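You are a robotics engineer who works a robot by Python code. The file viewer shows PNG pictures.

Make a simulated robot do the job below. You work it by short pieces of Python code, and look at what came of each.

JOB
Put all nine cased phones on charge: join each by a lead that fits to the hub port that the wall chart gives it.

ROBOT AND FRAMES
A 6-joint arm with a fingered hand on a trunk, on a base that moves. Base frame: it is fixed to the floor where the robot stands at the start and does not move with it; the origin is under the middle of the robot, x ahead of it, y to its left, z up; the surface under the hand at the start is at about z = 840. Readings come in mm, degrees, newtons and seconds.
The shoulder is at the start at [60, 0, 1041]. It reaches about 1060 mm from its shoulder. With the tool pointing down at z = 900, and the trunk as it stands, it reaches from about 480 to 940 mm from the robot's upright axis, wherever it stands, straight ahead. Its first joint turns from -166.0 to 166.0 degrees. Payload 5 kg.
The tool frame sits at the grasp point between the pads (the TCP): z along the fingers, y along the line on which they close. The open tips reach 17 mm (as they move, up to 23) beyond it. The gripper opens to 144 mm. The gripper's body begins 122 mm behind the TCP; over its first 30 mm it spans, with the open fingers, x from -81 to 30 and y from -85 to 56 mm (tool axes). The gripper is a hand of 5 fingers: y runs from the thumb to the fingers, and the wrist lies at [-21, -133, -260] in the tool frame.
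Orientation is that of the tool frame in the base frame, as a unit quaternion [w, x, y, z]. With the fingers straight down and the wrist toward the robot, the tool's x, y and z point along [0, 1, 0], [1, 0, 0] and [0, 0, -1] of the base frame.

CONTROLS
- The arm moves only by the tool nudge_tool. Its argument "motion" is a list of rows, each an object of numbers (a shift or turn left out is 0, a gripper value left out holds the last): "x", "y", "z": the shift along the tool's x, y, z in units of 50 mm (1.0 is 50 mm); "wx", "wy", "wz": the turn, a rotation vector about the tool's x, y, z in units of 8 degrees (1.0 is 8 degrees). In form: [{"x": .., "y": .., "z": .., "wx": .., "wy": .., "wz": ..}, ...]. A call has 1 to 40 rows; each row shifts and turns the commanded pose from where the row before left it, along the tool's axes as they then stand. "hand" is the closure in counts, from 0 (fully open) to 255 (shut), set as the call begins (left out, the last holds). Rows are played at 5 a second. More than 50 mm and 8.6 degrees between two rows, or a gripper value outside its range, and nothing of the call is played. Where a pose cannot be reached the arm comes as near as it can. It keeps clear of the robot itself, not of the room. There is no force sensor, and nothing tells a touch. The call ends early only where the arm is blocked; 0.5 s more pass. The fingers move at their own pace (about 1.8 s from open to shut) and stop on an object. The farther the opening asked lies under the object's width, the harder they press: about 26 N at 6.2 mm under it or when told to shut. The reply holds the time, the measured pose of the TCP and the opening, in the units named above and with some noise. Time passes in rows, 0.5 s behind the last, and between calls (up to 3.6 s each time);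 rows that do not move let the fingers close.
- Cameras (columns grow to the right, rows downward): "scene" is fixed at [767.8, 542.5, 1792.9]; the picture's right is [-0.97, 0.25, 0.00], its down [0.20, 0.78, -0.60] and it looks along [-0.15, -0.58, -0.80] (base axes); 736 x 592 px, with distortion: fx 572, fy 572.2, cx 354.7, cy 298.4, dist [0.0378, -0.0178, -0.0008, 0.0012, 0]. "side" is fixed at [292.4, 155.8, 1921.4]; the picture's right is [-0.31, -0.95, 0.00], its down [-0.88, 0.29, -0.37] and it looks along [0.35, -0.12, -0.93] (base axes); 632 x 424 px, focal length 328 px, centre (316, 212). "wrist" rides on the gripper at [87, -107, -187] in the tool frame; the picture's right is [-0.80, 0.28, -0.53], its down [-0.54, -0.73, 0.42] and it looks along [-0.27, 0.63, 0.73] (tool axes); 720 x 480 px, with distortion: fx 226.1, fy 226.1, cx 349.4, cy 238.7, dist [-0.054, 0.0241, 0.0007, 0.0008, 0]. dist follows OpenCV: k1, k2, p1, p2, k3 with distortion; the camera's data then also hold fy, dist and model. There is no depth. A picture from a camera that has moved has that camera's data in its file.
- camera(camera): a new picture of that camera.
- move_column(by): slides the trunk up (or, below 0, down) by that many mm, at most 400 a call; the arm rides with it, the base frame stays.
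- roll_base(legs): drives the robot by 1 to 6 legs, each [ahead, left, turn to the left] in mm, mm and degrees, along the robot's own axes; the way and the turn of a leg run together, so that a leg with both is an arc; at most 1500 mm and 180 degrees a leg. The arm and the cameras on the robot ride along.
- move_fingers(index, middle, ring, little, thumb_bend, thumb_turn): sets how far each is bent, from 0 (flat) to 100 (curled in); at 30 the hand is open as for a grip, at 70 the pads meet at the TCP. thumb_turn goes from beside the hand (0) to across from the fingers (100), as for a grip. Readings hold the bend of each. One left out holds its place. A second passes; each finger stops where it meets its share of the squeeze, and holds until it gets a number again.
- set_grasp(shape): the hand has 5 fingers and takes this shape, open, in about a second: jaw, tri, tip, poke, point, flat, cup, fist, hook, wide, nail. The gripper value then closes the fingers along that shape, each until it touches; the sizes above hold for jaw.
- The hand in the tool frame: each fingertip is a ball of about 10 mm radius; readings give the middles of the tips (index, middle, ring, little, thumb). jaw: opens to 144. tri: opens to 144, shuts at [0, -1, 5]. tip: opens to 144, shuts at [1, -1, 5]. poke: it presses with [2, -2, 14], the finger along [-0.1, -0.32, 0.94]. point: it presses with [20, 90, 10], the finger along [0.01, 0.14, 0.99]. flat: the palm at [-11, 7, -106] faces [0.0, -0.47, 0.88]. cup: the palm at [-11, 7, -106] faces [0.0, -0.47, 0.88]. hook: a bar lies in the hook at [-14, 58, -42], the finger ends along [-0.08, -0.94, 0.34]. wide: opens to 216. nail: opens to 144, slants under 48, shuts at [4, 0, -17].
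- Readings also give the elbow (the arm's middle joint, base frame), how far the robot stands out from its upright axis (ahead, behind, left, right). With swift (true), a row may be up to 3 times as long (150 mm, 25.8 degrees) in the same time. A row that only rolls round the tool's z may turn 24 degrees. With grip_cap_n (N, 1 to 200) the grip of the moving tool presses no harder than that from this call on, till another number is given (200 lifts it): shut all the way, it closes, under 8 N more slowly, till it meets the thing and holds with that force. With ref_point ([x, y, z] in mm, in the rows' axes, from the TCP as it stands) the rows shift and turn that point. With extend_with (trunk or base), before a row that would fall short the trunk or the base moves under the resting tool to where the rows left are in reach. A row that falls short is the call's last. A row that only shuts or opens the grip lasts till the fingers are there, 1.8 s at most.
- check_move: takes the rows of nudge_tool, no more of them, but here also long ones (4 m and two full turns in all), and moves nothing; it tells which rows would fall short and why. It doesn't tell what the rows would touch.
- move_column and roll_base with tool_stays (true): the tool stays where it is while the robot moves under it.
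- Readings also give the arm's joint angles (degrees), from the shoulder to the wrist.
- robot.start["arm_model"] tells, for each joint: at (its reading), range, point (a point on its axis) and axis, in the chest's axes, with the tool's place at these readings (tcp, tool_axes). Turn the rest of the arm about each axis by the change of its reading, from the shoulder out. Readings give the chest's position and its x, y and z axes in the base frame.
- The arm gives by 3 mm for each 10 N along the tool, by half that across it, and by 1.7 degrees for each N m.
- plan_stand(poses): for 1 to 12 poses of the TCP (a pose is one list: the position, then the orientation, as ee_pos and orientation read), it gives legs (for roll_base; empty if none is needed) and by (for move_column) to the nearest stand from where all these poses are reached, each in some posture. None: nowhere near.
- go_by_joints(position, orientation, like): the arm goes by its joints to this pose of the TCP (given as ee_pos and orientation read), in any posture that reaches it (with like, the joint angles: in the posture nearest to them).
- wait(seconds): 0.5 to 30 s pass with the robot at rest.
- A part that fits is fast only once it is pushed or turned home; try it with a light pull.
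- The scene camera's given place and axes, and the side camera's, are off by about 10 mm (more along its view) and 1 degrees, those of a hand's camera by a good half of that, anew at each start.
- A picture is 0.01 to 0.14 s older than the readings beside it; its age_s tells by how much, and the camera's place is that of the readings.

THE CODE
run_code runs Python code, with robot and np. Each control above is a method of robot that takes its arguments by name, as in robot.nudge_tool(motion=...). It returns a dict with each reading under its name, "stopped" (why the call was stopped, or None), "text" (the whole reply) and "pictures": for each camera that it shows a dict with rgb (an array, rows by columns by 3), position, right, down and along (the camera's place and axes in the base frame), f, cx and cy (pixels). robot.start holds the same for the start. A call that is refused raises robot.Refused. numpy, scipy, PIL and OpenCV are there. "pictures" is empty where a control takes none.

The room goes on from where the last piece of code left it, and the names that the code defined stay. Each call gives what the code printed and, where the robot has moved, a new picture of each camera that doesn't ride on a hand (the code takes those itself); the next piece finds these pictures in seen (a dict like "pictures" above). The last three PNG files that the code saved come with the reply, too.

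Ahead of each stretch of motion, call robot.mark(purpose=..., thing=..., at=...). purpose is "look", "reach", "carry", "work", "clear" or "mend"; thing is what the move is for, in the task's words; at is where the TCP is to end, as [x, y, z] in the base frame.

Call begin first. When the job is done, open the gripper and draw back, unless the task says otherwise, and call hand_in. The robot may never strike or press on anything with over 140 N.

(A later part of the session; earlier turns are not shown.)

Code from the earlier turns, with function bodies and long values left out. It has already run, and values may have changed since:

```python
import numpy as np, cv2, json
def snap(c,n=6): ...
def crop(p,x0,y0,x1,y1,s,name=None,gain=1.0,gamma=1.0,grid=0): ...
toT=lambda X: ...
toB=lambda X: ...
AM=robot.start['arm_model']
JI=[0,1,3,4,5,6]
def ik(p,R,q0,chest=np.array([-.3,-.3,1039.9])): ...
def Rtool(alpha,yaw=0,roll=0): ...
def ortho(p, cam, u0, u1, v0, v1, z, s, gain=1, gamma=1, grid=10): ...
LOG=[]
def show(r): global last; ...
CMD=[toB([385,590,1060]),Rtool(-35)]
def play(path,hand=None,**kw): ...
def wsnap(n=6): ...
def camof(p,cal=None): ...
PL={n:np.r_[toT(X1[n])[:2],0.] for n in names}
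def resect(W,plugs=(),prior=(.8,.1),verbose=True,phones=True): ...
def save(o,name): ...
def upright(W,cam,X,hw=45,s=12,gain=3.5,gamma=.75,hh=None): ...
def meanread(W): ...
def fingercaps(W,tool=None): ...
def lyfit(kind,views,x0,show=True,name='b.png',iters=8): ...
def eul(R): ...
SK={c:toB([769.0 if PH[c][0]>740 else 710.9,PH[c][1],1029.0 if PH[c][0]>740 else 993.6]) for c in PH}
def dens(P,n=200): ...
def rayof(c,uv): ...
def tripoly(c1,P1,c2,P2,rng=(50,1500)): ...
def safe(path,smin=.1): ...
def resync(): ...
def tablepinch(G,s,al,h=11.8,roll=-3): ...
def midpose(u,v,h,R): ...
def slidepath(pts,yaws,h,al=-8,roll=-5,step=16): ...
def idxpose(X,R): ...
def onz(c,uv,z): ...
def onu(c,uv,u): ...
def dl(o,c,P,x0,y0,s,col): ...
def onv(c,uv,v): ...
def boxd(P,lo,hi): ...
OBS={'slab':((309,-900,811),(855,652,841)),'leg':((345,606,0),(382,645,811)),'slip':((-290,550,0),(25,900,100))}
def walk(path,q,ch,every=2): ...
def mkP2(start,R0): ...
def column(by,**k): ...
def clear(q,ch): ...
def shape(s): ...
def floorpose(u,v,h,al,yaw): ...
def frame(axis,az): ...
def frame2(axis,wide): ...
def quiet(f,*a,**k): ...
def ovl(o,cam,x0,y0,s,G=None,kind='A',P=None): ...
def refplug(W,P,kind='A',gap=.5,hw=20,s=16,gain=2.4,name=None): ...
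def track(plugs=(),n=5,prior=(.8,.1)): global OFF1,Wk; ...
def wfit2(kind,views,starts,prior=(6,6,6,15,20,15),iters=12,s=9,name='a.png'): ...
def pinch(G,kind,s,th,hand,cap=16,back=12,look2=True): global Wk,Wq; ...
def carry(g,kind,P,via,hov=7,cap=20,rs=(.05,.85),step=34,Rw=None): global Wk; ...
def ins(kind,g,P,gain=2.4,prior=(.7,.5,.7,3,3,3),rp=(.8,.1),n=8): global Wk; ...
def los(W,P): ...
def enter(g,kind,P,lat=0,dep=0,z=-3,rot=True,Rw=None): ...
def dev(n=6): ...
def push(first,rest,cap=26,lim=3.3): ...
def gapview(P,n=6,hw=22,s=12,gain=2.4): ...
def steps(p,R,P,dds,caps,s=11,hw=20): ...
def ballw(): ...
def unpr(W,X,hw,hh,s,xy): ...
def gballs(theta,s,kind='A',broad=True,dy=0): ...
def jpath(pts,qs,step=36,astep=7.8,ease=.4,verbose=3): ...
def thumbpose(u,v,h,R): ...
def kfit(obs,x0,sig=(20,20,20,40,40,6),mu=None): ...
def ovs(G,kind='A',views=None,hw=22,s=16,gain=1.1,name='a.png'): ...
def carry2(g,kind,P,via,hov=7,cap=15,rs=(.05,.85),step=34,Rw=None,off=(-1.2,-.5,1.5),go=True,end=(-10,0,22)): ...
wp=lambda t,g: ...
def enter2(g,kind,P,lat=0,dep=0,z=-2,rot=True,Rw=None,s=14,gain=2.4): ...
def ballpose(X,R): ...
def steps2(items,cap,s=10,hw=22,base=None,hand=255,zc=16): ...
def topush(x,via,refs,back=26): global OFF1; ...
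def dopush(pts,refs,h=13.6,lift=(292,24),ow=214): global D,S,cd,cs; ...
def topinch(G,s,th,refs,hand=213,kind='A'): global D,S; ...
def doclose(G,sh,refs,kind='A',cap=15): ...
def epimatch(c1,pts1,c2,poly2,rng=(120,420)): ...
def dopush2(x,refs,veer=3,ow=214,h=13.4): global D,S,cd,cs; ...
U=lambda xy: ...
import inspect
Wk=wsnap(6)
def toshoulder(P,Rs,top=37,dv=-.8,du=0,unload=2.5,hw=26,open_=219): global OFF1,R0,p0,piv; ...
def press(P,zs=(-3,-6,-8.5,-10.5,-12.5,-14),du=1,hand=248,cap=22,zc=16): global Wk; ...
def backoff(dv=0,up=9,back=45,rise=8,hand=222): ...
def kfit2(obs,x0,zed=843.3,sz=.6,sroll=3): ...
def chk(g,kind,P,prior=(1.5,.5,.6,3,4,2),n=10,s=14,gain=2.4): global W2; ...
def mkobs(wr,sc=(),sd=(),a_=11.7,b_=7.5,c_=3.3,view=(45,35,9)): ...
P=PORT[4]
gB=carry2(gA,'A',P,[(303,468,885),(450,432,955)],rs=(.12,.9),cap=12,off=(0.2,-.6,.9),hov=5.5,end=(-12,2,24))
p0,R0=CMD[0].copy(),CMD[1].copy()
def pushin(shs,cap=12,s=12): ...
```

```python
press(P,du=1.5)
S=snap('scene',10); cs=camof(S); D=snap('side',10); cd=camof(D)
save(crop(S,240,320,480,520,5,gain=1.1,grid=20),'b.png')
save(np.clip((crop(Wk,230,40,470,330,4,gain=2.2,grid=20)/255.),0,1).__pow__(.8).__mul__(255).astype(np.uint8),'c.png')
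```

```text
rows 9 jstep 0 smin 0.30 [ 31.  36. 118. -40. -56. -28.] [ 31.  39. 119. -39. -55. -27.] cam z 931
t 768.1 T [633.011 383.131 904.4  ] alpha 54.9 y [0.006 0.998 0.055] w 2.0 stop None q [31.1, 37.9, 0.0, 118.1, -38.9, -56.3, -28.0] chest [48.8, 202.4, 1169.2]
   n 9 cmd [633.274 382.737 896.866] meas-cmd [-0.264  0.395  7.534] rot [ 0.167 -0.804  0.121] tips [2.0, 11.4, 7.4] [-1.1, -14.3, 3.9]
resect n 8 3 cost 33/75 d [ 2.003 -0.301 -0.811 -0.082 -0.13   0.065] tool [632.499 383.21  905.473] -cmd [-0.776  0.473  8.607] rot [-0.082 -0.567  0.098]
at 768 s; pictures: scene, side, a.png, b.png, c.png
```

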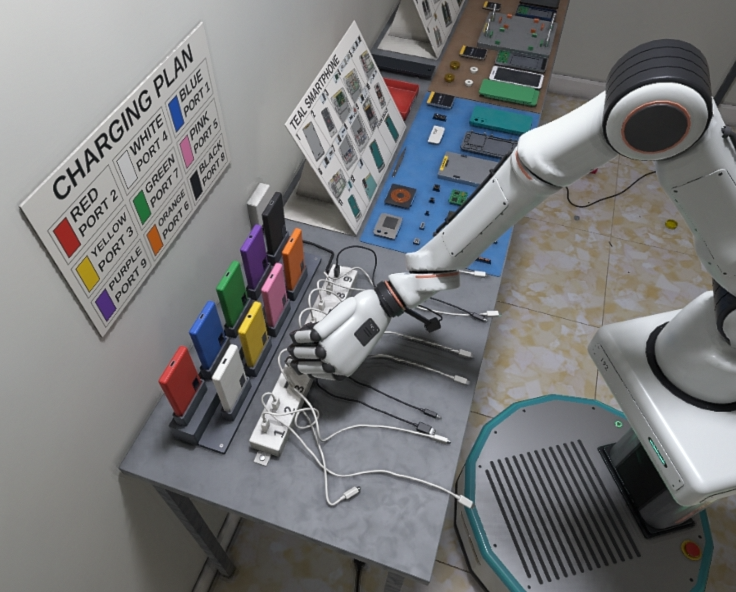

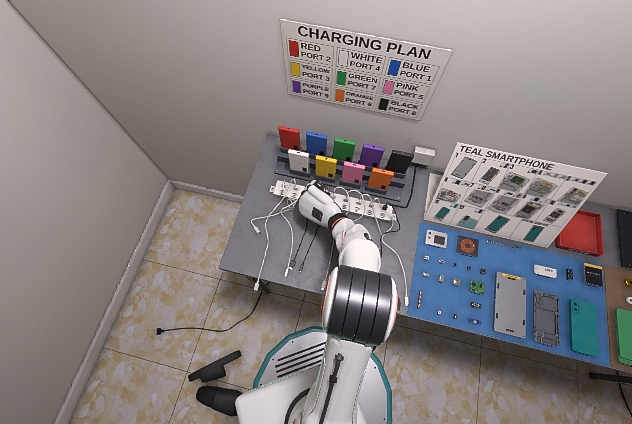

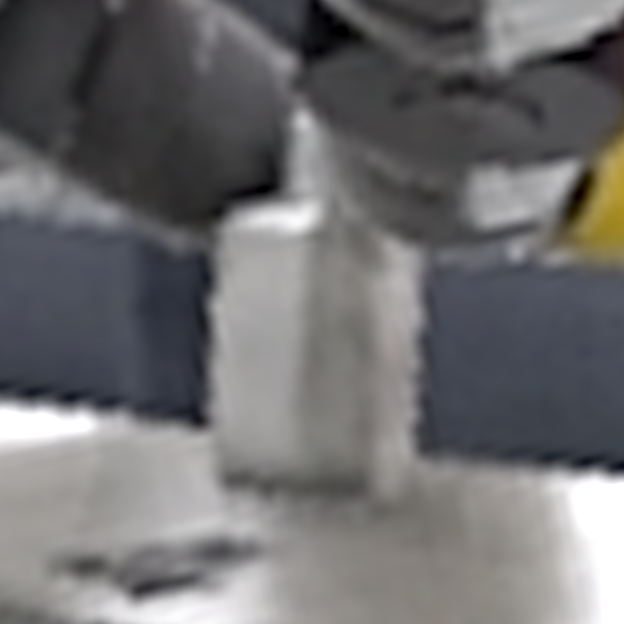

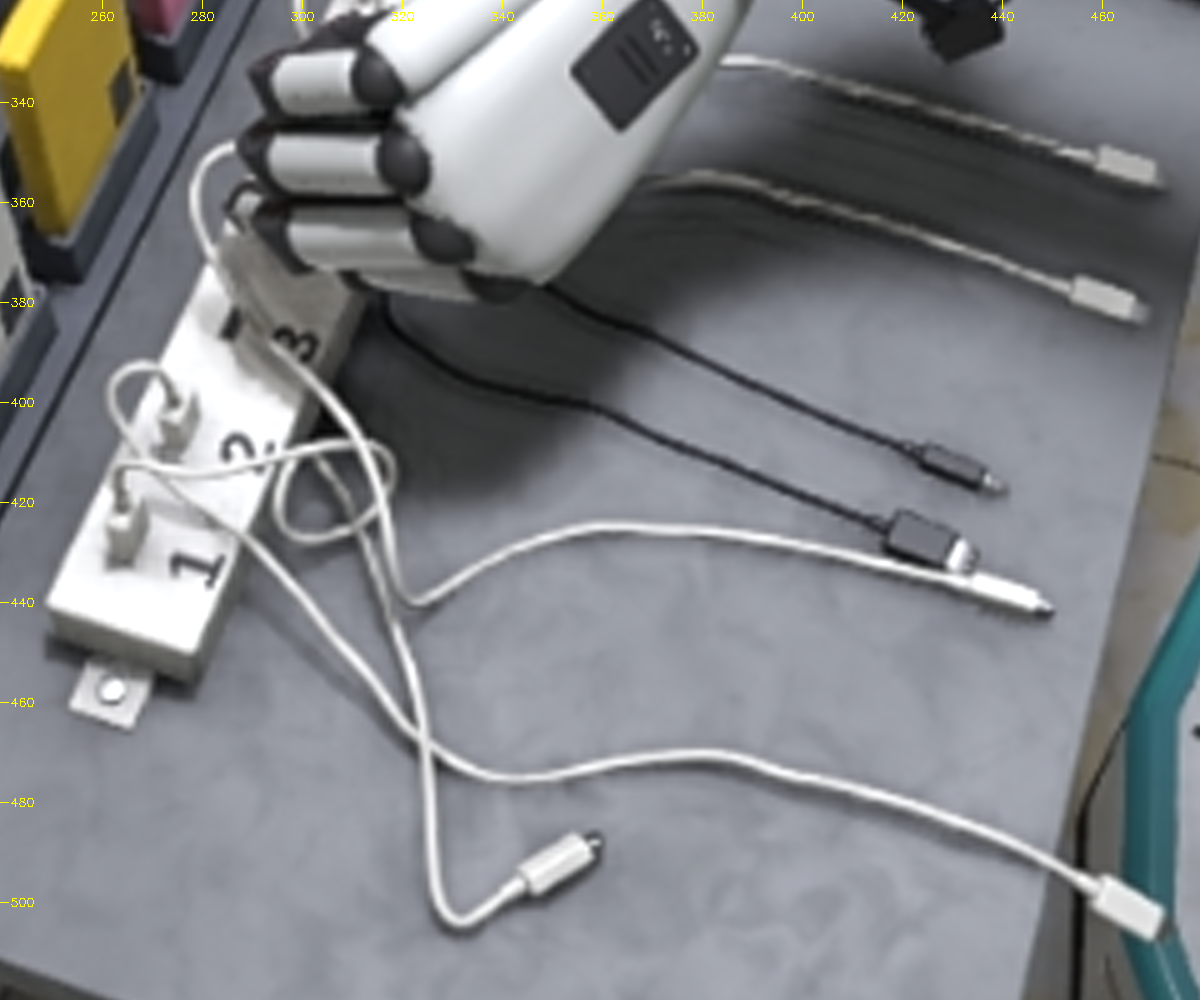

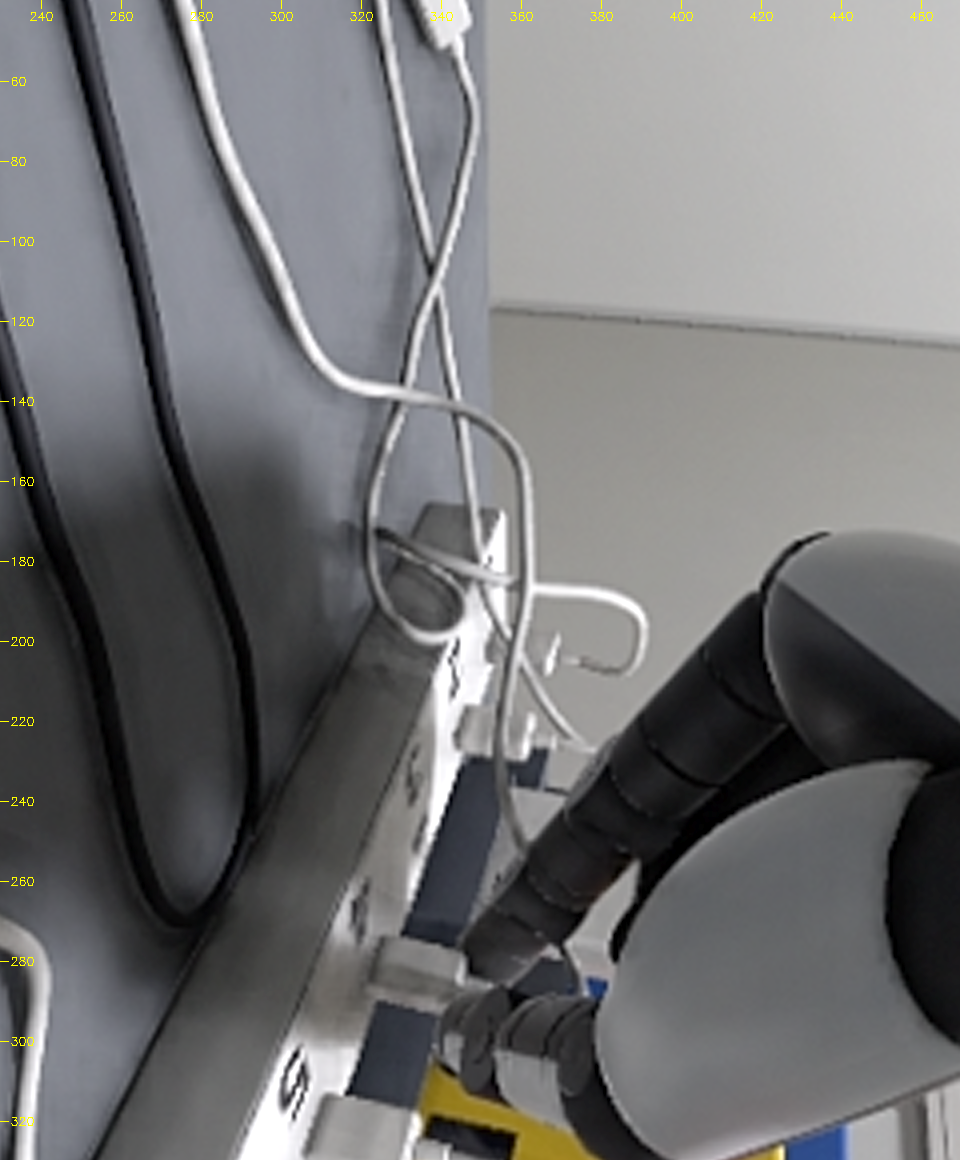

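```python
backoff(dv=0,back=48,rise=14)
track(n=8)
S=snap('scene',10); cs=camof(S); D=snap('side',10); cd=camof(D)
save(crop(S,250,320,370,460,8,gain=1.1,grid=10),'b.png')
save(np.clip((crop(Wk,270,110,430,320,6,gain=2.2,grid=10)/255.),0,1).__pow__(.8).__mul__(255).astype(np.uint8),'c.png')
save(crop(D,265,165,335,235,14,gain=0.9,grid=10),'a.png')
```

```text
rows 5 jstep 5 smin 0.30 [ 31.  32. 118. -40. -57. -30.] [ 31.  38. 127. -37. -55. -27.] cam z 936
t 769.6 T [585.12  382.054 922.3  ] alpha 54.3 y [0.007 0.999 0.051] w 20.2 stop None q [30.9, 31.0, 0.0, 127.5, -36.5, -57.5, -30.2] chest [50.4, 202.6, 1168.1]
   n 5 cmd [585.274 382.737 919.866] meas-cmd [-0.154 -0.683  2.434] rot [-0.101 -0.241  0.069] tips [1.2, 18.7, 5.2] [-0.2, -21.3, 4.1]
resect n 15 5 cost 37/100 d [ 0.54   0.118  0.367 -0.012 -0.063 -0.055] tool [584.155 382.295 921.545] -cmd [-1.119 -0.442  1.678] rot [-0.205 -0.19  -0.087]
at 770 s; pictures: scene, side, b.png, c.png, a.png
```

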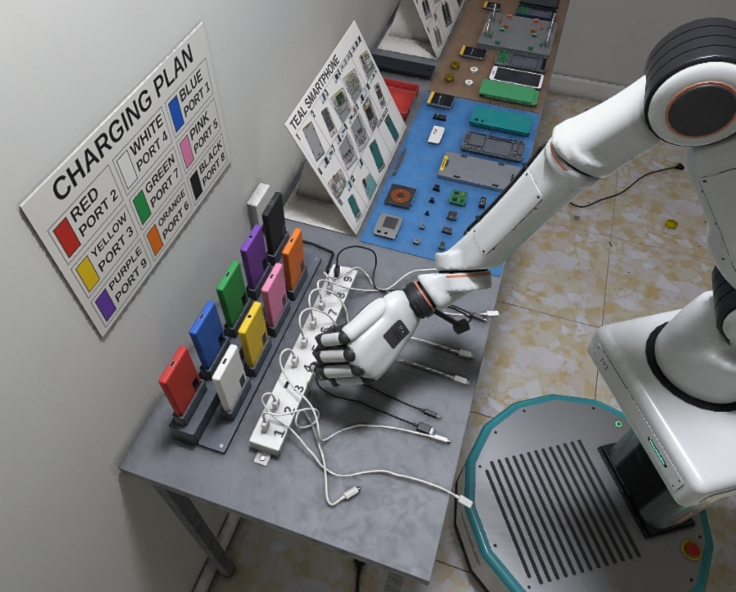

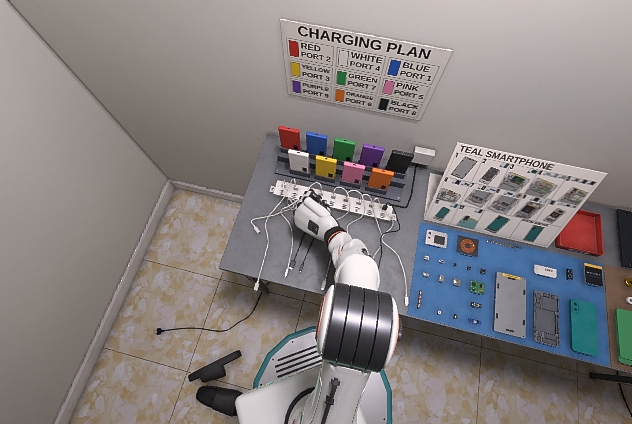

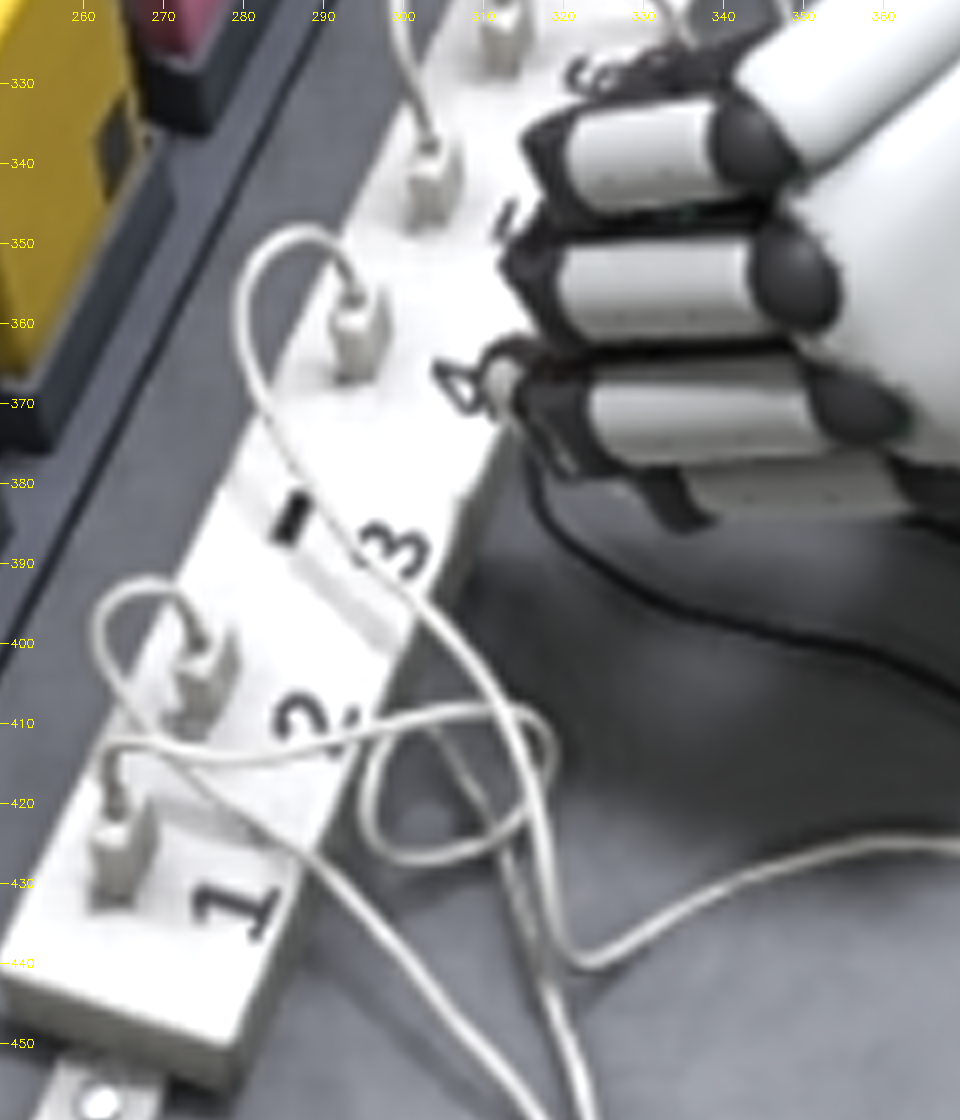

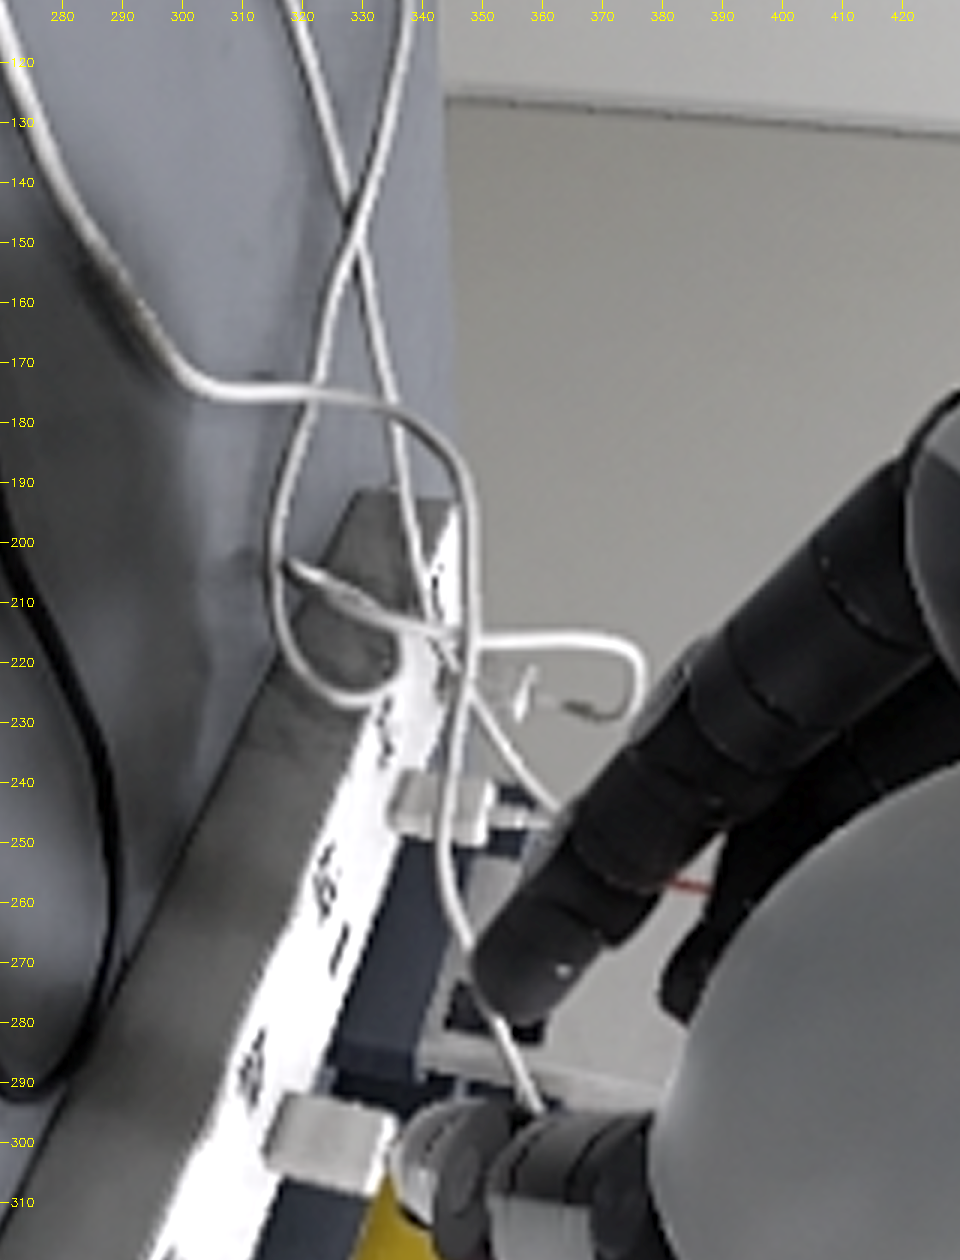

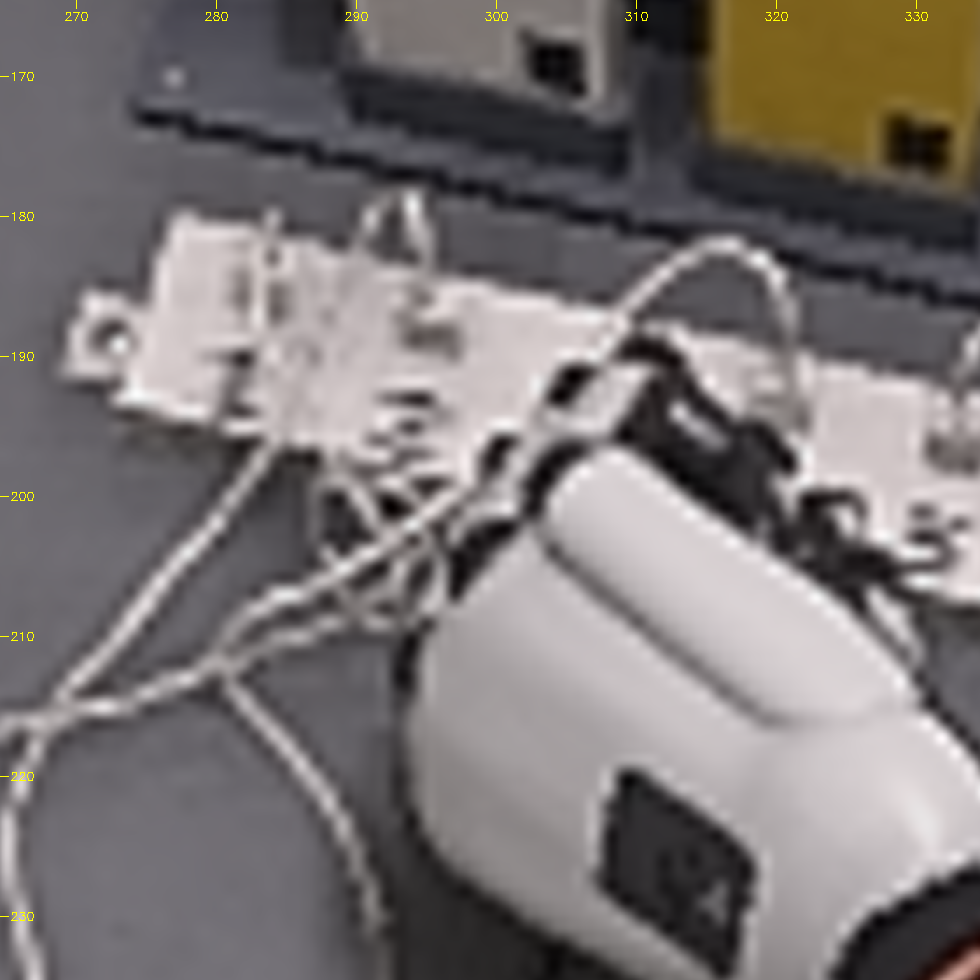

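```python
wp6=lambda x,y:(270+x/6-.5,110+y/6-.5)
sp8=lambda x,y:(250+x/8-.5,320+y/8-.5)
wpts=[wp6(*a) for a in [(538,1105),(500,1030),(465,950),(445,860),(455,760),(470,660),(470,540),(455,460),(400,412),(320,395),(215,388),(150,330),(70,205),(10,50)]]
spoly=[sp8(*a) for a in [(352,290),(335,250),(300,232),(260,255),(240,315),(258,395),(300,480),(350,548),(420,605),(480,670),(520,745),(540,840),(555,920),(585,965),(640,940),(720,890),(820,855),(950,845)]]
epimatch(Wk['camr'],wpts,cs,spoly,rng=(100,420))
print(toT(Wk['camr'].pos))
xA4=lyfit('A',[(S,cs),(D,cd)],PL['A4'],show=False)
save(np.hstack([ortho(S,cs,300,460,360,480,847,7,grid=10),ortho(D,cd,300,460,360,480,847,7,grid=10)]),'a.png')
```

```text
(359.1666666666667, 293.66666666666663) [651. 407. 921.] err 0.3 span 27
(352.8333333333333, 281.16666666666663) [644. 419. 910.] err 0.3 span 2
(347.0, 267.83333333333337) [631. 430. 900.] err 0.3 span 2
(343.6666666666667, 252.83333333333334) [614. 441. 893.] err 0.4 span 3
(345.3333333333333, 236.16666666666669) [591. 450. 894.] err 0.3 span 2
(347.8333333333333, 219.5) [573. 462. 895.] err 0.3 span 2
(347.8333333333333, 199.5) [557. 480. 891.] err 0.4 span 3
(345.3333333333333, 186.16666666666669) [548. 494. 885.] err 0.3 span 3
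(336.1666666666667, 178.16666666666669) [542. 500. 872.] err 0.2 span 2
(322.8333333333333, 175.33333333333331) [539. 498. 855.] err 0.2 span 2
(305.3333333333333, 174.16666666666669) [524. 476. 843.] err 0.1 span 11
(294.5, 164.5) [498. 453. 845.] err 0.1 span 2
(281.1666666666667, 143.66666666666666) [471. 442. 843.] err 1.2 span 4
(271.1666666666667, 117.83333333333333) [451. 447. 837.] err 13.2 span 12
[378.919 270.952 950.555]
lyfit A [378.695 415.312  -2.901] sd [0.027 0.026 0.156] cost 4.70
at 770 s; pictures: a.png
```

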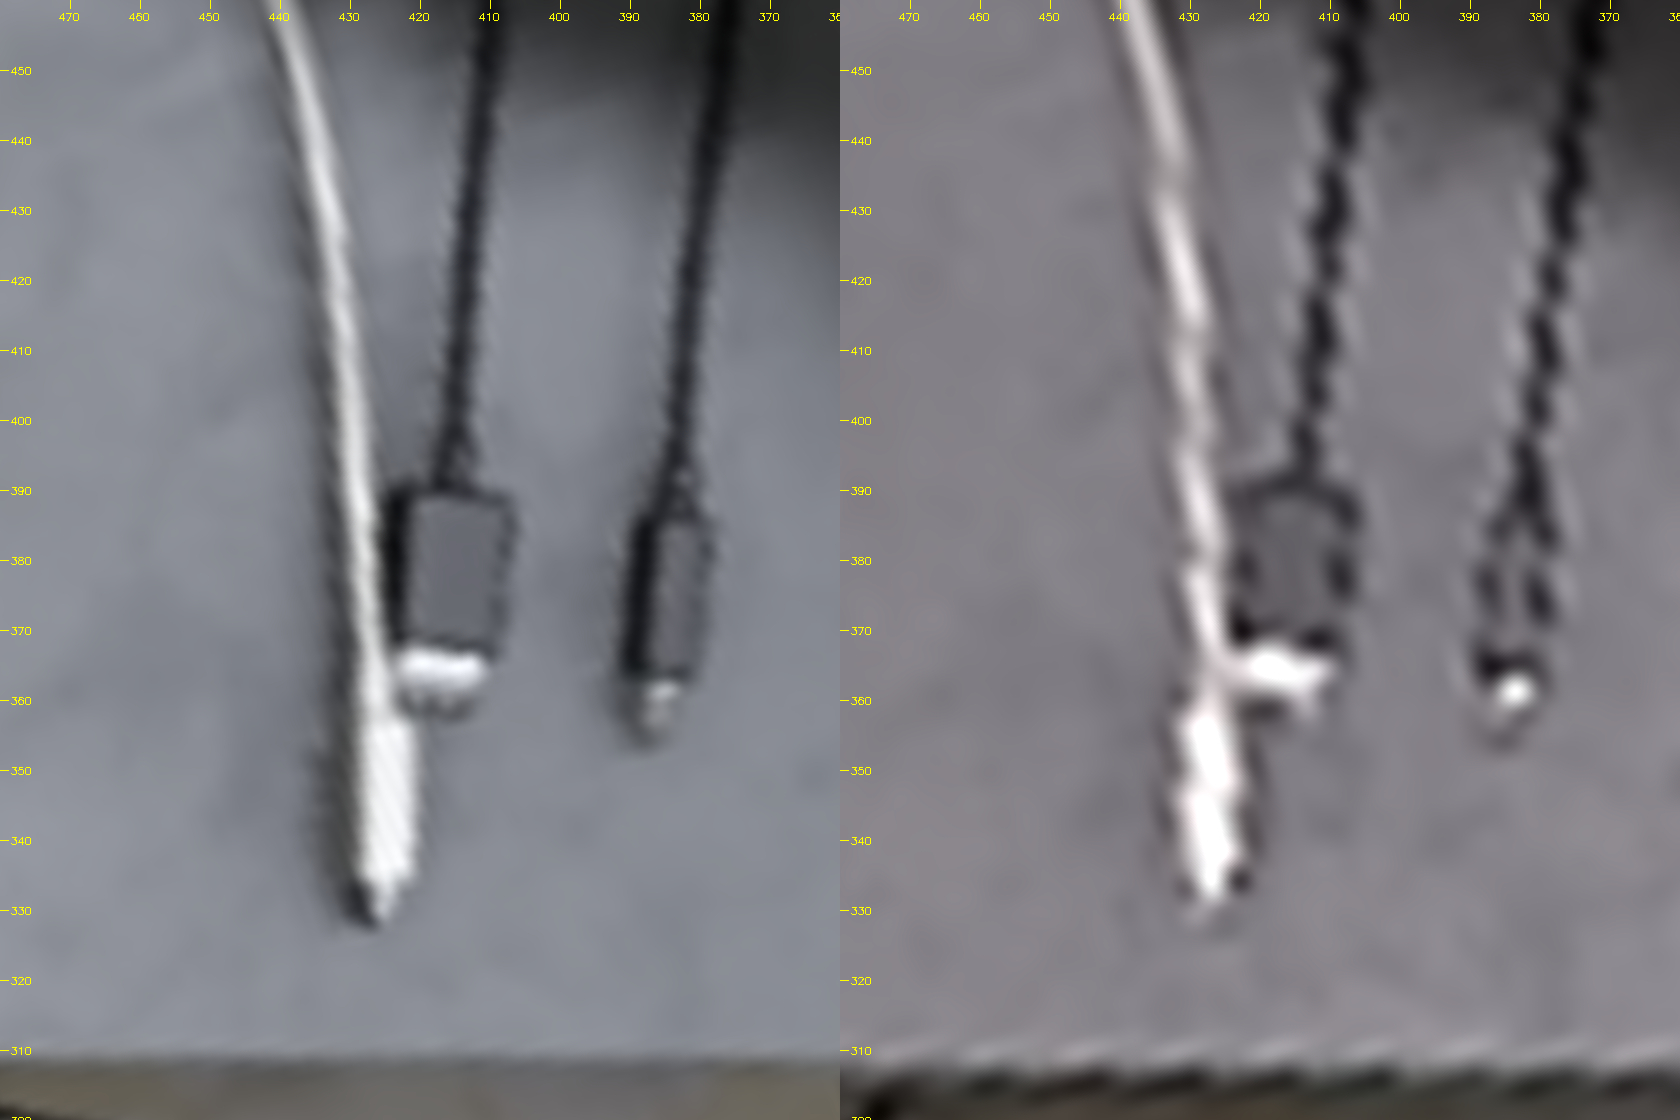

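```python
c=[]
for k,v in list(globals().items()):
    if isinstance(v,dict) and 'read' in v and isinstance(v['read'],dict) and v.get('cam')=='wrist':
        r=v['read']; c.append((r['t'],k,r.get('shape'),r['gripper_width']))
print(sorted(c))
print(len(LOG), LOG[0].keys())
print([(round(l['t']),l['gripper_width']) for l in LOG if l.get('shape')=='nail'])
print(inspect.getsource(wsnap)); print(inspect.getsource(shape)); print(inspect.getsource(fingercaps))
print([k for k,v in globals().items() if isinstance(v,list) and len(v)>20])
```

```text
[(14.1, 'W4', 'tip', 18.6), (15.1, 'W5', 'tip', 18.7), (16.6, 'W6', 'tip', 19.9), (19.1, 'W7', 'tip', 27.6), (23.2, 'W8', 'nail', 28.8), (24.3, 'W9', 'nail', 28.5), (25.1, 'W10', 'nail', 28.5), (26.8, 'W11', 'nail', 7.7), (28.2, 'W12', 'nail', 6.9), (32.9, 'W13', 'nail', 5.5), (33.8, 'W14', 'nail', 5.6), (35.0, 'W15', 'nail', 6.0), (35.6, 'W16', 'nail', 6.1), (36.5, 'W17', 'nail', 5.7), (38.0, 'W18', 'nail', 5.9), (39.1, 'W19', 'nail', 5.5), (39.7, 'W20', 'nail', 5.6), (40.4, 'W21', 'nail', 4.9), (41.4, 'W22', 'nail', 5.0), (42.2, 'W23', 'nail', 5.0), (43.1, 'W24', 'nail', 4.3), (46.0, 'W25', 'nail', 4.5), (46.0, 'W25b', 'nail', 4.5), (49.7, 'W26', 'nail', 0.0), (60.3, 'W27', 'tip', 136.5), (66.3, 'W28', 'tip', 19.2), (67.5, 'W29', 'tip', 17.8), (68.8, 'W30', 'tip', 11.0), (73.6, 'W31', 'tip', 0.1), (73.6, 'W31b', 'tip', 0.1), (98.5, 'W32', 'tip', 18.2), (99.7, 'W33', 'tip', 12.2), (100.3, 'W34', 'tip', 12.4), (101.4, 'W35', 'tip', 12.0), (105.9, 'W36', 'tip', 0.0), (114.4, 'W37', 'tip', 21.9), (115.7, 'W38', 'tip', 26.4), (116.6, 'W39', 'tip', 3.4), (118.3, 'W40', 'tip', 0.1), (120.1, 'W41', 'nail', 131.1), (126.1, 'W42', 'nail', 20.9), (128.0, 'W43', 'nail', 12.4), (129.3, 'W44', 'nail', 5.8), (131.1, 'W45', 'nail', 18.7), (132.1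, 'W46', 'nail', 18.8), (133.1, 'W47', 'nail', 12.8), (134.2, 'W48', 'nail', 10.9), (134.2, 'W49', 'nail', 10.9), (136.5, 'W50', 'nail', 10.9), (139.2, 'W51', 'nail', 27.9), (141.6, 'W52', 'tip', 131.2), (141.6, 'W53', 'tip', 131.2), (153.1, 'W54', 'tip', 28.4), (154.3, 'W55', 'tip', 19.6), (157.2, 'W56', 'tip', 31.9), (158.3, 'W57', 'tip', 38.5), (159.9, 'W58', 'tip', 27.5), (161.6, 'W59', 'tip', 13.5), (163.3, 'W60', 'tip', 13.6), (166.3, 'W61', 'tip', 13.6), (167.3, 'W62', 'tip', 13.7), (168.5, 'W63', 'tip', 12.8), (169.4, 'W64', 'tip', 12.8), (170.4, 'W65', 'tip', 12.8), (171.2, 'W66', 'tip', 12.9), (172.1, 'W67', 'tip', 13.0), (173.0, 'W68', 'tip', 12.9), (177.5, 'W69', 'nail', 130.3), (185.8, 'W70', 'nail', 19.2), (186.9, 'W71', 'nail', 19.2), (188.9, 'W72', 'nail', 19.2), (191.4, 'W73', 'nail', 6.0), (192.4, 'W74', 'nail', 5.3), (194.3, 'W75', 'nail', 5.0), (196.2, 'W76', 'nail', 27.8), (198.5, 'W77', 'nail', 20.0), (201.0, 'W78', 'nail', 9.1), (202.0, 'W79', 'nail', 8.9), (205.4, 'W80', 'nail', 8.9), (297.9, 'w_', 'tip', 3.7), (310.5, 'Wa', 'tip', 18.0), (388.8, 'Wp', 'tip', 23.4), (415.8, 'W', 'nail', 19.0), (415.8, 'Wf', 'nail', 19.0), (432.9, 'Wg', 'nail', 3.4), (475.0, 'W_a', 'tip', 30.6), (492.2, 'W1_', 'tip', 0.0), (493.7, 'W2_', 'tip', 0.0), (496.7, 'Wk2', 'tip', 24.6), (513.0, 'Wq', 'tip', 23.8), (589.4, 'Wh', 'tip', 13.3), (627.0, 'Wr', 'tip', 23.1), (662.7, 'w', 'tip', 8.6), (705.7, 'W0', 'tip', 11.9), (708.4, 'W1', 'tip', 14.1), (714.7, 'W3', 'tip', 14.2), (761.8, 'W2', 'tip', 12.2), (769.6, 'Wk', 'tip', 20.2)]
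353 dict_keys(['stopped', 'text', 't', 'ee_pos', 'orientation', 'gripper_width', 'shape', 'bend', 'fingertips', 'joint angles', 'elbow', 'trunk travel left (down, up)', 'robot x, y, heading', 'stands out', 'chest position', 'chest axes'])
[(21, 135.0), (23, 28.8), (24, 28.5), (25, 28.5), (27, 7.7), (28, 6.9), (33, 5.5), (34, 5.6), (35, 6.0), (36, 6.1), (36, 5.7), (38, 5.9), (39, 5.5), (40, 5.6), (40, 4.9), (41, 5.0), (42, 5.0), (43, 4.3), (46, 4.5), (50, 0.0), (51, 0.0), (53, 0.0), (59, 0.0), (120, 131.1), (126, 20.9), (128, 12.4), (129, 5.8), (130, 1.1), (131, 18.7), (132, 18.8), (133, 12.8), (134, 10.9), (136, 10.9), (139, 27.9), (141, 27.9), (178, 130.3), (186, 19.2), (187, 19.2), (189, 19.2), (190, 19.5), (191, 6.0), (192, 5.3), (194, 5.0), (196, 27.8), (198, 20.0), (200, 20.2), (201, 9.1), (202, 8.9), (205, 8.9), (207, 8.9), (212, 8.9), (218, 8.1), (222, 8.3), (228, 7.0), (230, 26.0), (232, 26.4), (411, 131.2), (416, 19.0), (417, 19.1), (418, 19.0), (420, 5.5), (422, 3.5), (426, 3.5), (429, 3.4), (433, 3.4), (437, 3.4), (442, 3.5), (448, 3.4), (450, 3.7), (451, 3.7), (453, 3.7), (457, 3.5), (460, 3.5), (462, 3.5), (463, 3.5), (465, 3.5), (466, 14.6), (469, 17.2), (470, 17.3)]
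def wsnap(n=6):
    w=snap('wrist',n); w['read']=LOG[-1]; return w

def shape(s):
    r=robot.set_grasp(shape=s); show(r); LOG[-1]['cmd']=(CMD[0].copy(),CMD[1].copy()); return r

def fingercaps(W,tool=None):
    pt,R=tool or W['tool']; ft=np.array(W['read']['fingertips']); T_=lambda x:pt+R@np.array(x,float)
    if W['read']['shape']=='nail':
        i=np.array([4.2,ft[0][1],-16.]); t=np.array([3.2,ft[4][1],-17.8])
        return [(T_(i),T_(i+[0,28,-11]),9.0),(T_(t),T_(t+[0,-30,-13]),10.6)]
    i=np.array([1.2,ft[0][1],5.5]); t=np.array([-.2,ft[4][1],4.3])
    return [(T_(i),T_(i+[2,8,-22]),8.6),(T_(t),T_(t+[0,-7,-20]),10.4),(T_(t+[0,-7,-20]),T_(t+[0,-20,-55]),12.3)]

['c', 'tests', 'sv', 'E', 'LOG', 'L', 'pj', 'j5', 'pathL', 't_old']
at 770 s; pictures: none, as the robot has not moved
```

```python
ims=[]
for k in ['W10','W11','W12','W13','W17','W21','W24','W25','W48','W74','W80','Wg']:
    w=globals()[k]; pt,R,ft=meanread(w); cam=camof(w); Xc=pt+R@np.array([4,0,-8.])
    uv=np.ravel(cam.proj(Xc)); x0,y0=int(uv[0])-40,int(uv[1])-34
    o=crop(w,x0,y0,x0+80,y0+68,6,gain=2.3,grid=0) if True else None
    al=np.degrees(np.arctan2(toT(R[:,2])[0],-R[2,2]))
    cv2.putText(o,'%s t%.0f w%.1f al%.0f'%(k,w['read']['t'],w['read']['gripper_width'],al),(5,18),0,.6,(255,255,0),1); ims.append(o)
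    print(k,toT(pt).round(1),w['read']['fingertips'])
save(np.vstack([np.hstack(ims[i:i+4]) for i in range(0,12,4)]),'a.png')
```

```text
W10 [376.5 619.3 838.5] [[3.5, 25.4, -15.6], [-12.3, -5.8, -66.6], [-35.2, -10.2, -77.9], [-51.2, -12.9, -88.6], [4.1, -25.3, -17.8]]
W11 [376.5 618.  839. ] [[4.1, 13.2, -15.4], [-12.3, -4.2, -75.7], [-35.3, -9.8, -84.9], [-51.1, -10.7, -93.5], [3.6, -19.2, -17.0]]
W12 [375.7 619.4 861.3] [[6.6, 13.0, -14.6], [-12.6, -2.5, -82.9], [-35.0, -6.1, -91.8], [-51.6, -7.9, -99.7], [3.5, -18.1, -16.9]]
W13 [642.8 517.1 912. ] [[5.5, 11.3, -15.9], [-11.2, -3.3, -83.4], [-35.8, -5.6, -93.3], [-52.9, -6.6, -100.2], [5.3, -17.4, -17.6]]
W17 [640.6 517.2 891.6] [[3.8, 11.8, -15.0], [-12.2, -3.5, -84.2], [-35.8, -5.6, -93.3], [-52.9, -6.6, -100.2], [3.3, -18.0, -17.2]]
W21 [641.2 517.9 887.9] [[4.0, 12.4, -14.6], [-12.3, -2.8, -82.7], [-35.8, -5.6, -93.3], [-52.9, -6.6, -100.2], [2.4, -18.2, -17.0]]
W24 [640.4 517.7 893.4] [[4.0, 11.6, -15.8], [-11.7, -2.9, -83.6], [-35.8, -5.6, -93.3], [-52.9, -6.6, -100.2], [3.8, -18.2, -17.3]]
W25 [589.4 528.5 944.1] [[5.3, 12.4, -15.1], [-11.8, -3.8, -84.4], [-35.4, -5.8, -93.9], [-53.3, -7.5, -99.9], [5.1, -17.6, -16.6]]
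W48 [388.6 462.  852.8] [[4.2, 15.3, -16.8], [-12.2, -3.8, -79.7], [-35.1, -8.7, -90.6], [-51.8, -9.3, -98.4], [2.9, -17.1, -18.0]]
W74 [366.  508.3 845.3] [[5.2, 12.0, -15.3], [-12.3, -3.7, -81.0], [-36.0, -7.0, -91.4], [-52.1, -8.4, -98.4], [2.7, -14.2, -17.9]]
W80 [ 590.2  626.6 1184. ] [[5.0, 13.8, -16.8], [-11.8, -2.7, -83.9], [-36.8, -6.9, -92.9], [-52.1, -7.3, -100.2], [3.4, -14.8, -18.5]]
Wg [112.6 690.3 594.2] [[5.3, 10.5, -16.6], [-11.6, -3.2, -82.6], [-33.9, -5.8, -92.9], [-52.8, -8.1, -100.7], [3.0, -13.3, -17.2]]
at 770 s; pictures: a.png
```

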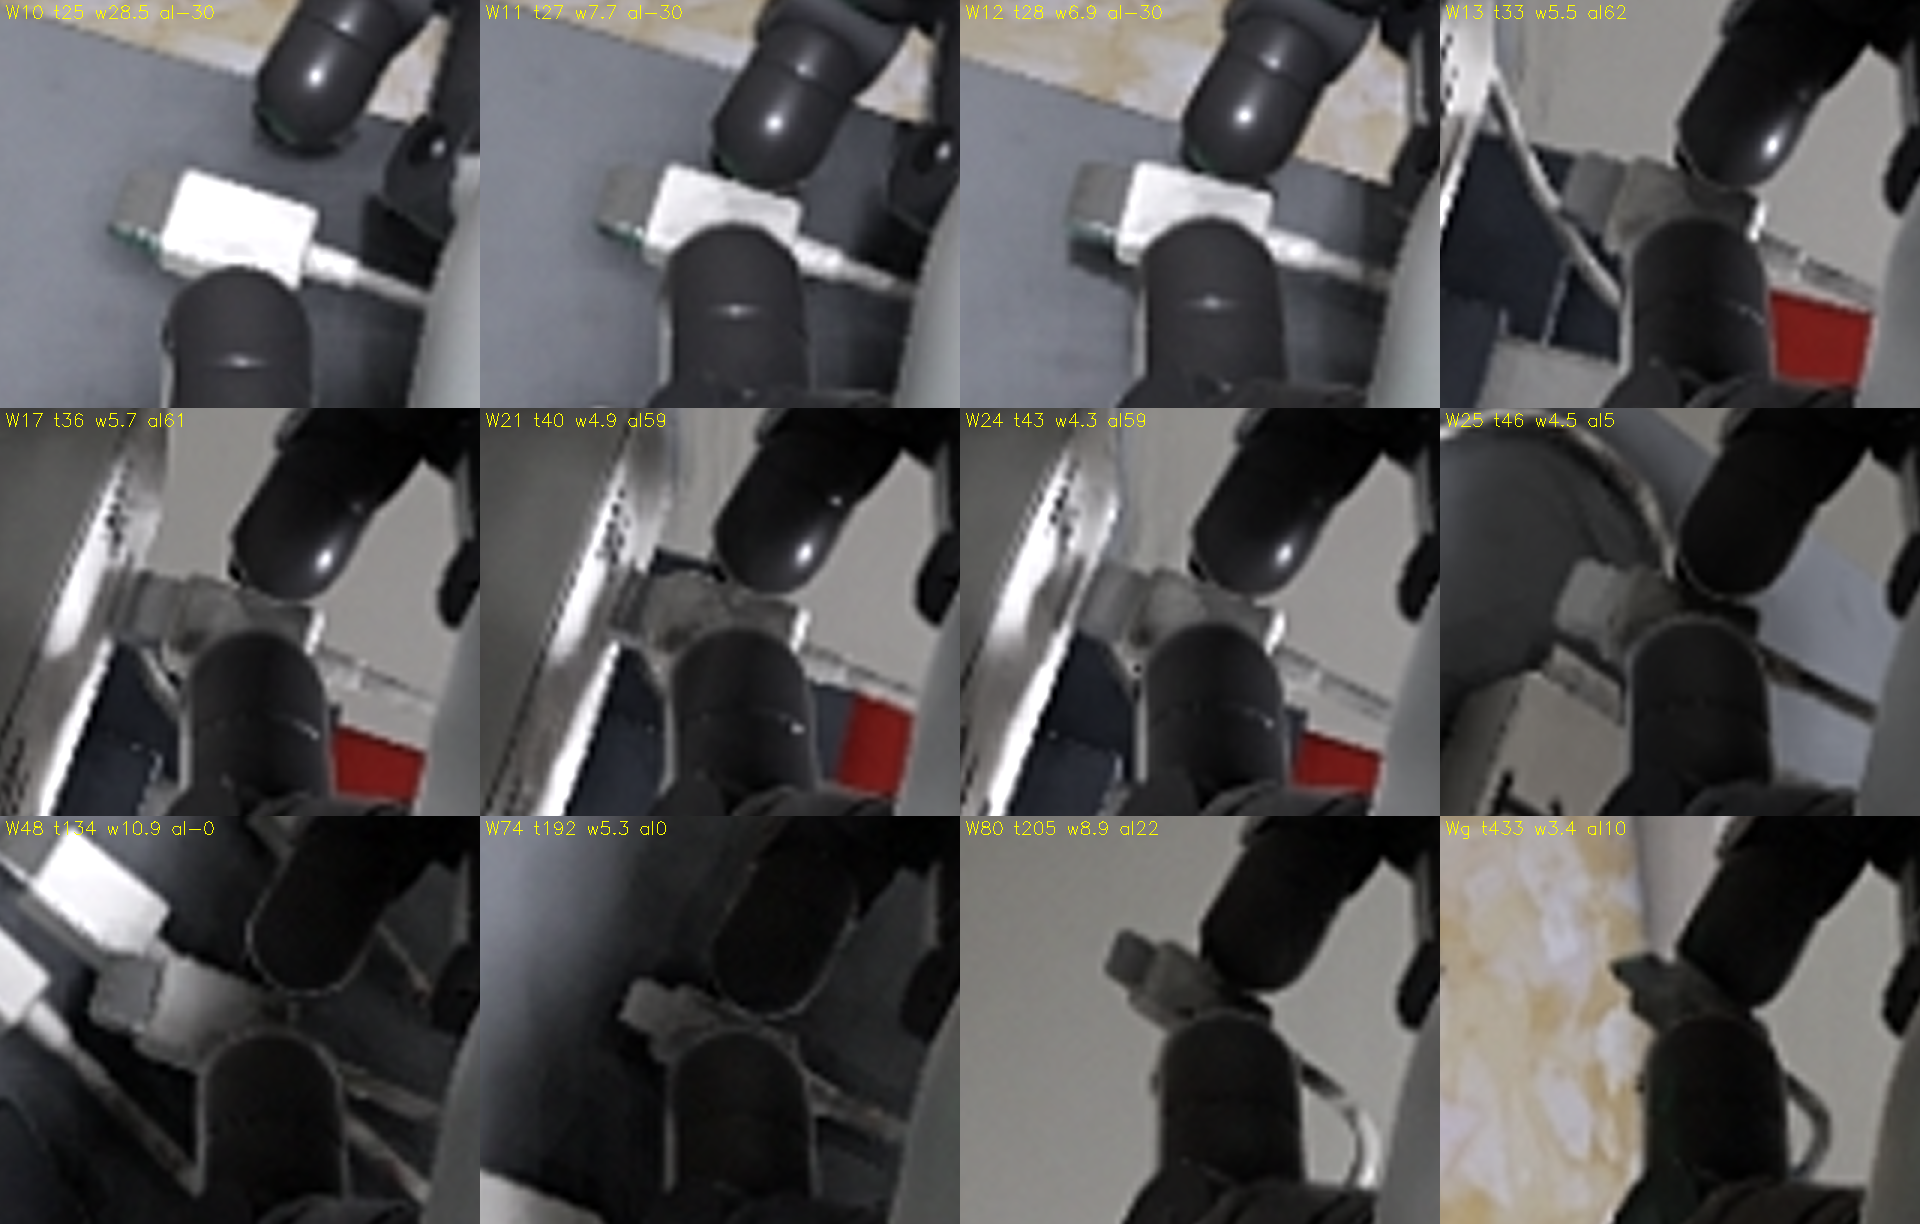

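```python
print({c:toT(SK[c]).round(1) for c in SK}); print(OBS)
q0=np.array(last['joint angles'],float); CH=np.array(last['chest position'])
def iks(p,R,ch=None):
    ch=CH if ch is None else ch; out=[]
    for w in ([-45,-55,-25],[45,55,-25+180],[45,55,-25-180],[-120,-60,80],[60,40,-100],[-100,30,0],[0,40,-90],[0,-30,-90]):
        q=np.array([30,35,0,115]+w,float)
        q,e,s=ik(p,R,q,ch)
        q[4:]=(q[4:]+180)%360-180
        if e<.01 and not any(np.abs(q-o[0]).max()<1 for o in out): out.append((q,s))
    return out
print(np.array(AM['range']))
for c in SK:
    for yaw in (0,-90):
        R=Rtool(56,yaw,0); p=SK[c]+[0,0,22]
        for q,s in iks(p,R):
            o=clear(q,CH); print(c,yaw,q[JI].round(),'s%.2f'%s,{k:int(v) for k,v in o.items() if v<60})
```

```text
{'red': array([ 769. ,  524.9, 1029. ]), 'blue': array([ 769. ,  430.8, 1029. ]), 'green': array([ 769.,  337., 1029.]), 'purple': array([ 769. ,  242.8, 1029. ]), 'black': array([ 769. ,  149.1, 1029. ]), 'white': array([710.9, 477.8, 993.6]), 'yellow': array([710.9, 383.9, 993.6]), 'pink': array([710.9, 290. , 993.6]), 'orange': array([710.9, 196.1, 993.6])}
{'slab': ((309, -900, 811), (855, 652, 841)), 'leg': ((341, 604, 0), (382, 645, 811)), 'slip': ((-290, 550, 0), (25, 900, 100)), 'hub': ((600, 100, 841), (651, 560, 871)), 'ph': ((700, 110, 841), (790, 515, 1000)), 'wall': ((855, -900, 0), (900, 1200, 2000)), 'ph2': ((755, 110, 841), (790, 565, 1030)), 'cords': ((520, 430, 841), (680, 540, 960))}
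[[-164.  164.]
 [ -84.  118.]
 [   0.    0.]
 [   2.  147.]
 [-164.  164.]
 [-164.  164.]
 [-172.  172.]]
red 0 [ 17.  38.  88. -68. -28.   1.] s0.16 {'ph': 37, 'ph2': 7}
red 0 [ 17.  38.  88.  97.  28. 166.] s0.16 {'ph': 37, 'ph2': 6}
blue 0 [ 26.  36.  92. -71. -37.   2.] s0.21 {'ph': 36, 'ph2': 6}
blue 0 [ 26.  36.  92.  90.  37. 163.] s0.21 {'ph': 36, 'ph2': 6}
blue -90 [  1.  84.   5. -92.  97. -13.] s0.00 {'ph': 36, 'wall': 19, 'ph2': 6}
green 0 [ 35.  35.  93. -75. -46.   6.] s0.25 {'ph': 36, 'ph2': 6}
green 0 [ 35.  35.  93.  81.  46. 162.] s0.25 {'ph': 36, 'ph2': 6}
green -90 [   7.   59.   50.  134.  -79. -124.] s0.22 {'ph': 36, 'wall': 17, 'ph2': 6}
green -90 [  7.  59.  50. -91.  79.  11.] s0.21 {'ph': 36, 'wall': 17, 'ph2': 6}
purple 0 [ 45.  37.  90. -79. -54.  10.] s0.29 {'ph': 37, 'ph2': 7}
purple 0 [ 45.  37.  90.  72.  54. 161.] s0.29 {'ph': 37, 'ph2': 7}
purple -90 [  15.   52.   64.  126.  -69. -124.] s0.27 {'ph': 36, 'wall': 17, 'ph2': 6}
purple -90 [ 15.  52.  64. -92.  69.  18.] s0.26 {'ph': 36, 'wall': 17, 'ph2': 6}
black 0 [ 53.  40.  84. -83. -63.  15.] s0.31 {'ph': 36, 'ph2': 6}
black 0 [ 53.  40.  84.  63.  63. 161.] s0.31 {'ph': 37, 'ph2': 7}
black -90 [  22.   47.   72.  118.  -60. -125.] s0.28 {'ph': 36, 'wall': 17, 'ph2': 6}
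black -90 [ 22.  47.  72. -94.  60.  23.] s0.27 {'ph': 36, 'wall': 17, 'ph2': 6}
white 0 [ 21.  33. 103. -52. -35. -16.] s0.20 {'ph': 1, 'ph2': 30, 'cords': 49}
white 0 [ 21.  33. 103. 110.  35. 146.] s0.20 {'ph': 1, 'ph2': 30, 'cords': 49}
white -90 [  -4.   69.   38.  142.  -93. -117.] s0.16 {'ph': 1, 'ph2': -4, 'cords': 49}
white -90 [ -4.  69.  38. -94.  93.   7.] s0.15 {'ph': 1, 'ph2': -4, 'cords': 49}
yellow 0 [ 31.  31. 106. -60. -43. -10.] s0.24 {'ph': 1, 'ph2': 30, 'cords': 52}
yellow 0 [ 31.  31. 106.  97.  43. 147.] s0.24 {'ph': 1, 'ph2': 30, 'cords': 52}
yellow -90 [   2.   56.   62.  133.  -81. -113.] s0.28 {'ph': 1, 'ph2': -4}
yellow -90 [  2.  56.  62. -94.  81.  20.] s0.26 {'ph': 1, 'ph2': -4}
pink 0 [ 41.  32. 105. -68. -51.  -5.] s0.28 {'ph': 1, 'ph2': 30}
pink 0 [ 41.  32. 105.  85.  51. 148.] s0.28 {'ph': 1, 'ph2': 30}
pink -90 [   9.   48.   76.  124.  -72. -112.] s0.32 {'ph': 1, 'ph2': -4}
pink -90 [  9.  48.  76. -96.  72.  28.] s0.31 {'ph': 1, 'ph2': -4}
orange 0 [ 51.  34. 100. -74. -59.   1.] s0.32 {'ph': 1, 'ph2': 30}
orange 0 [ 51.  34. 100.  74.  59. 149.] s0.32 {'ph': 1, 'ph2': 30}
orange -90 [  17.   43.   85.  115.  -63. -112.] s0.32 {'ph': 1, 'ph2': -4}
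orange -90 [ 17.  43.  85. -99.  63.  34.] s0.31 {'ph': 1, 'ph2': -4}
at 770 s; pictures: none, as the robot has not moved
```

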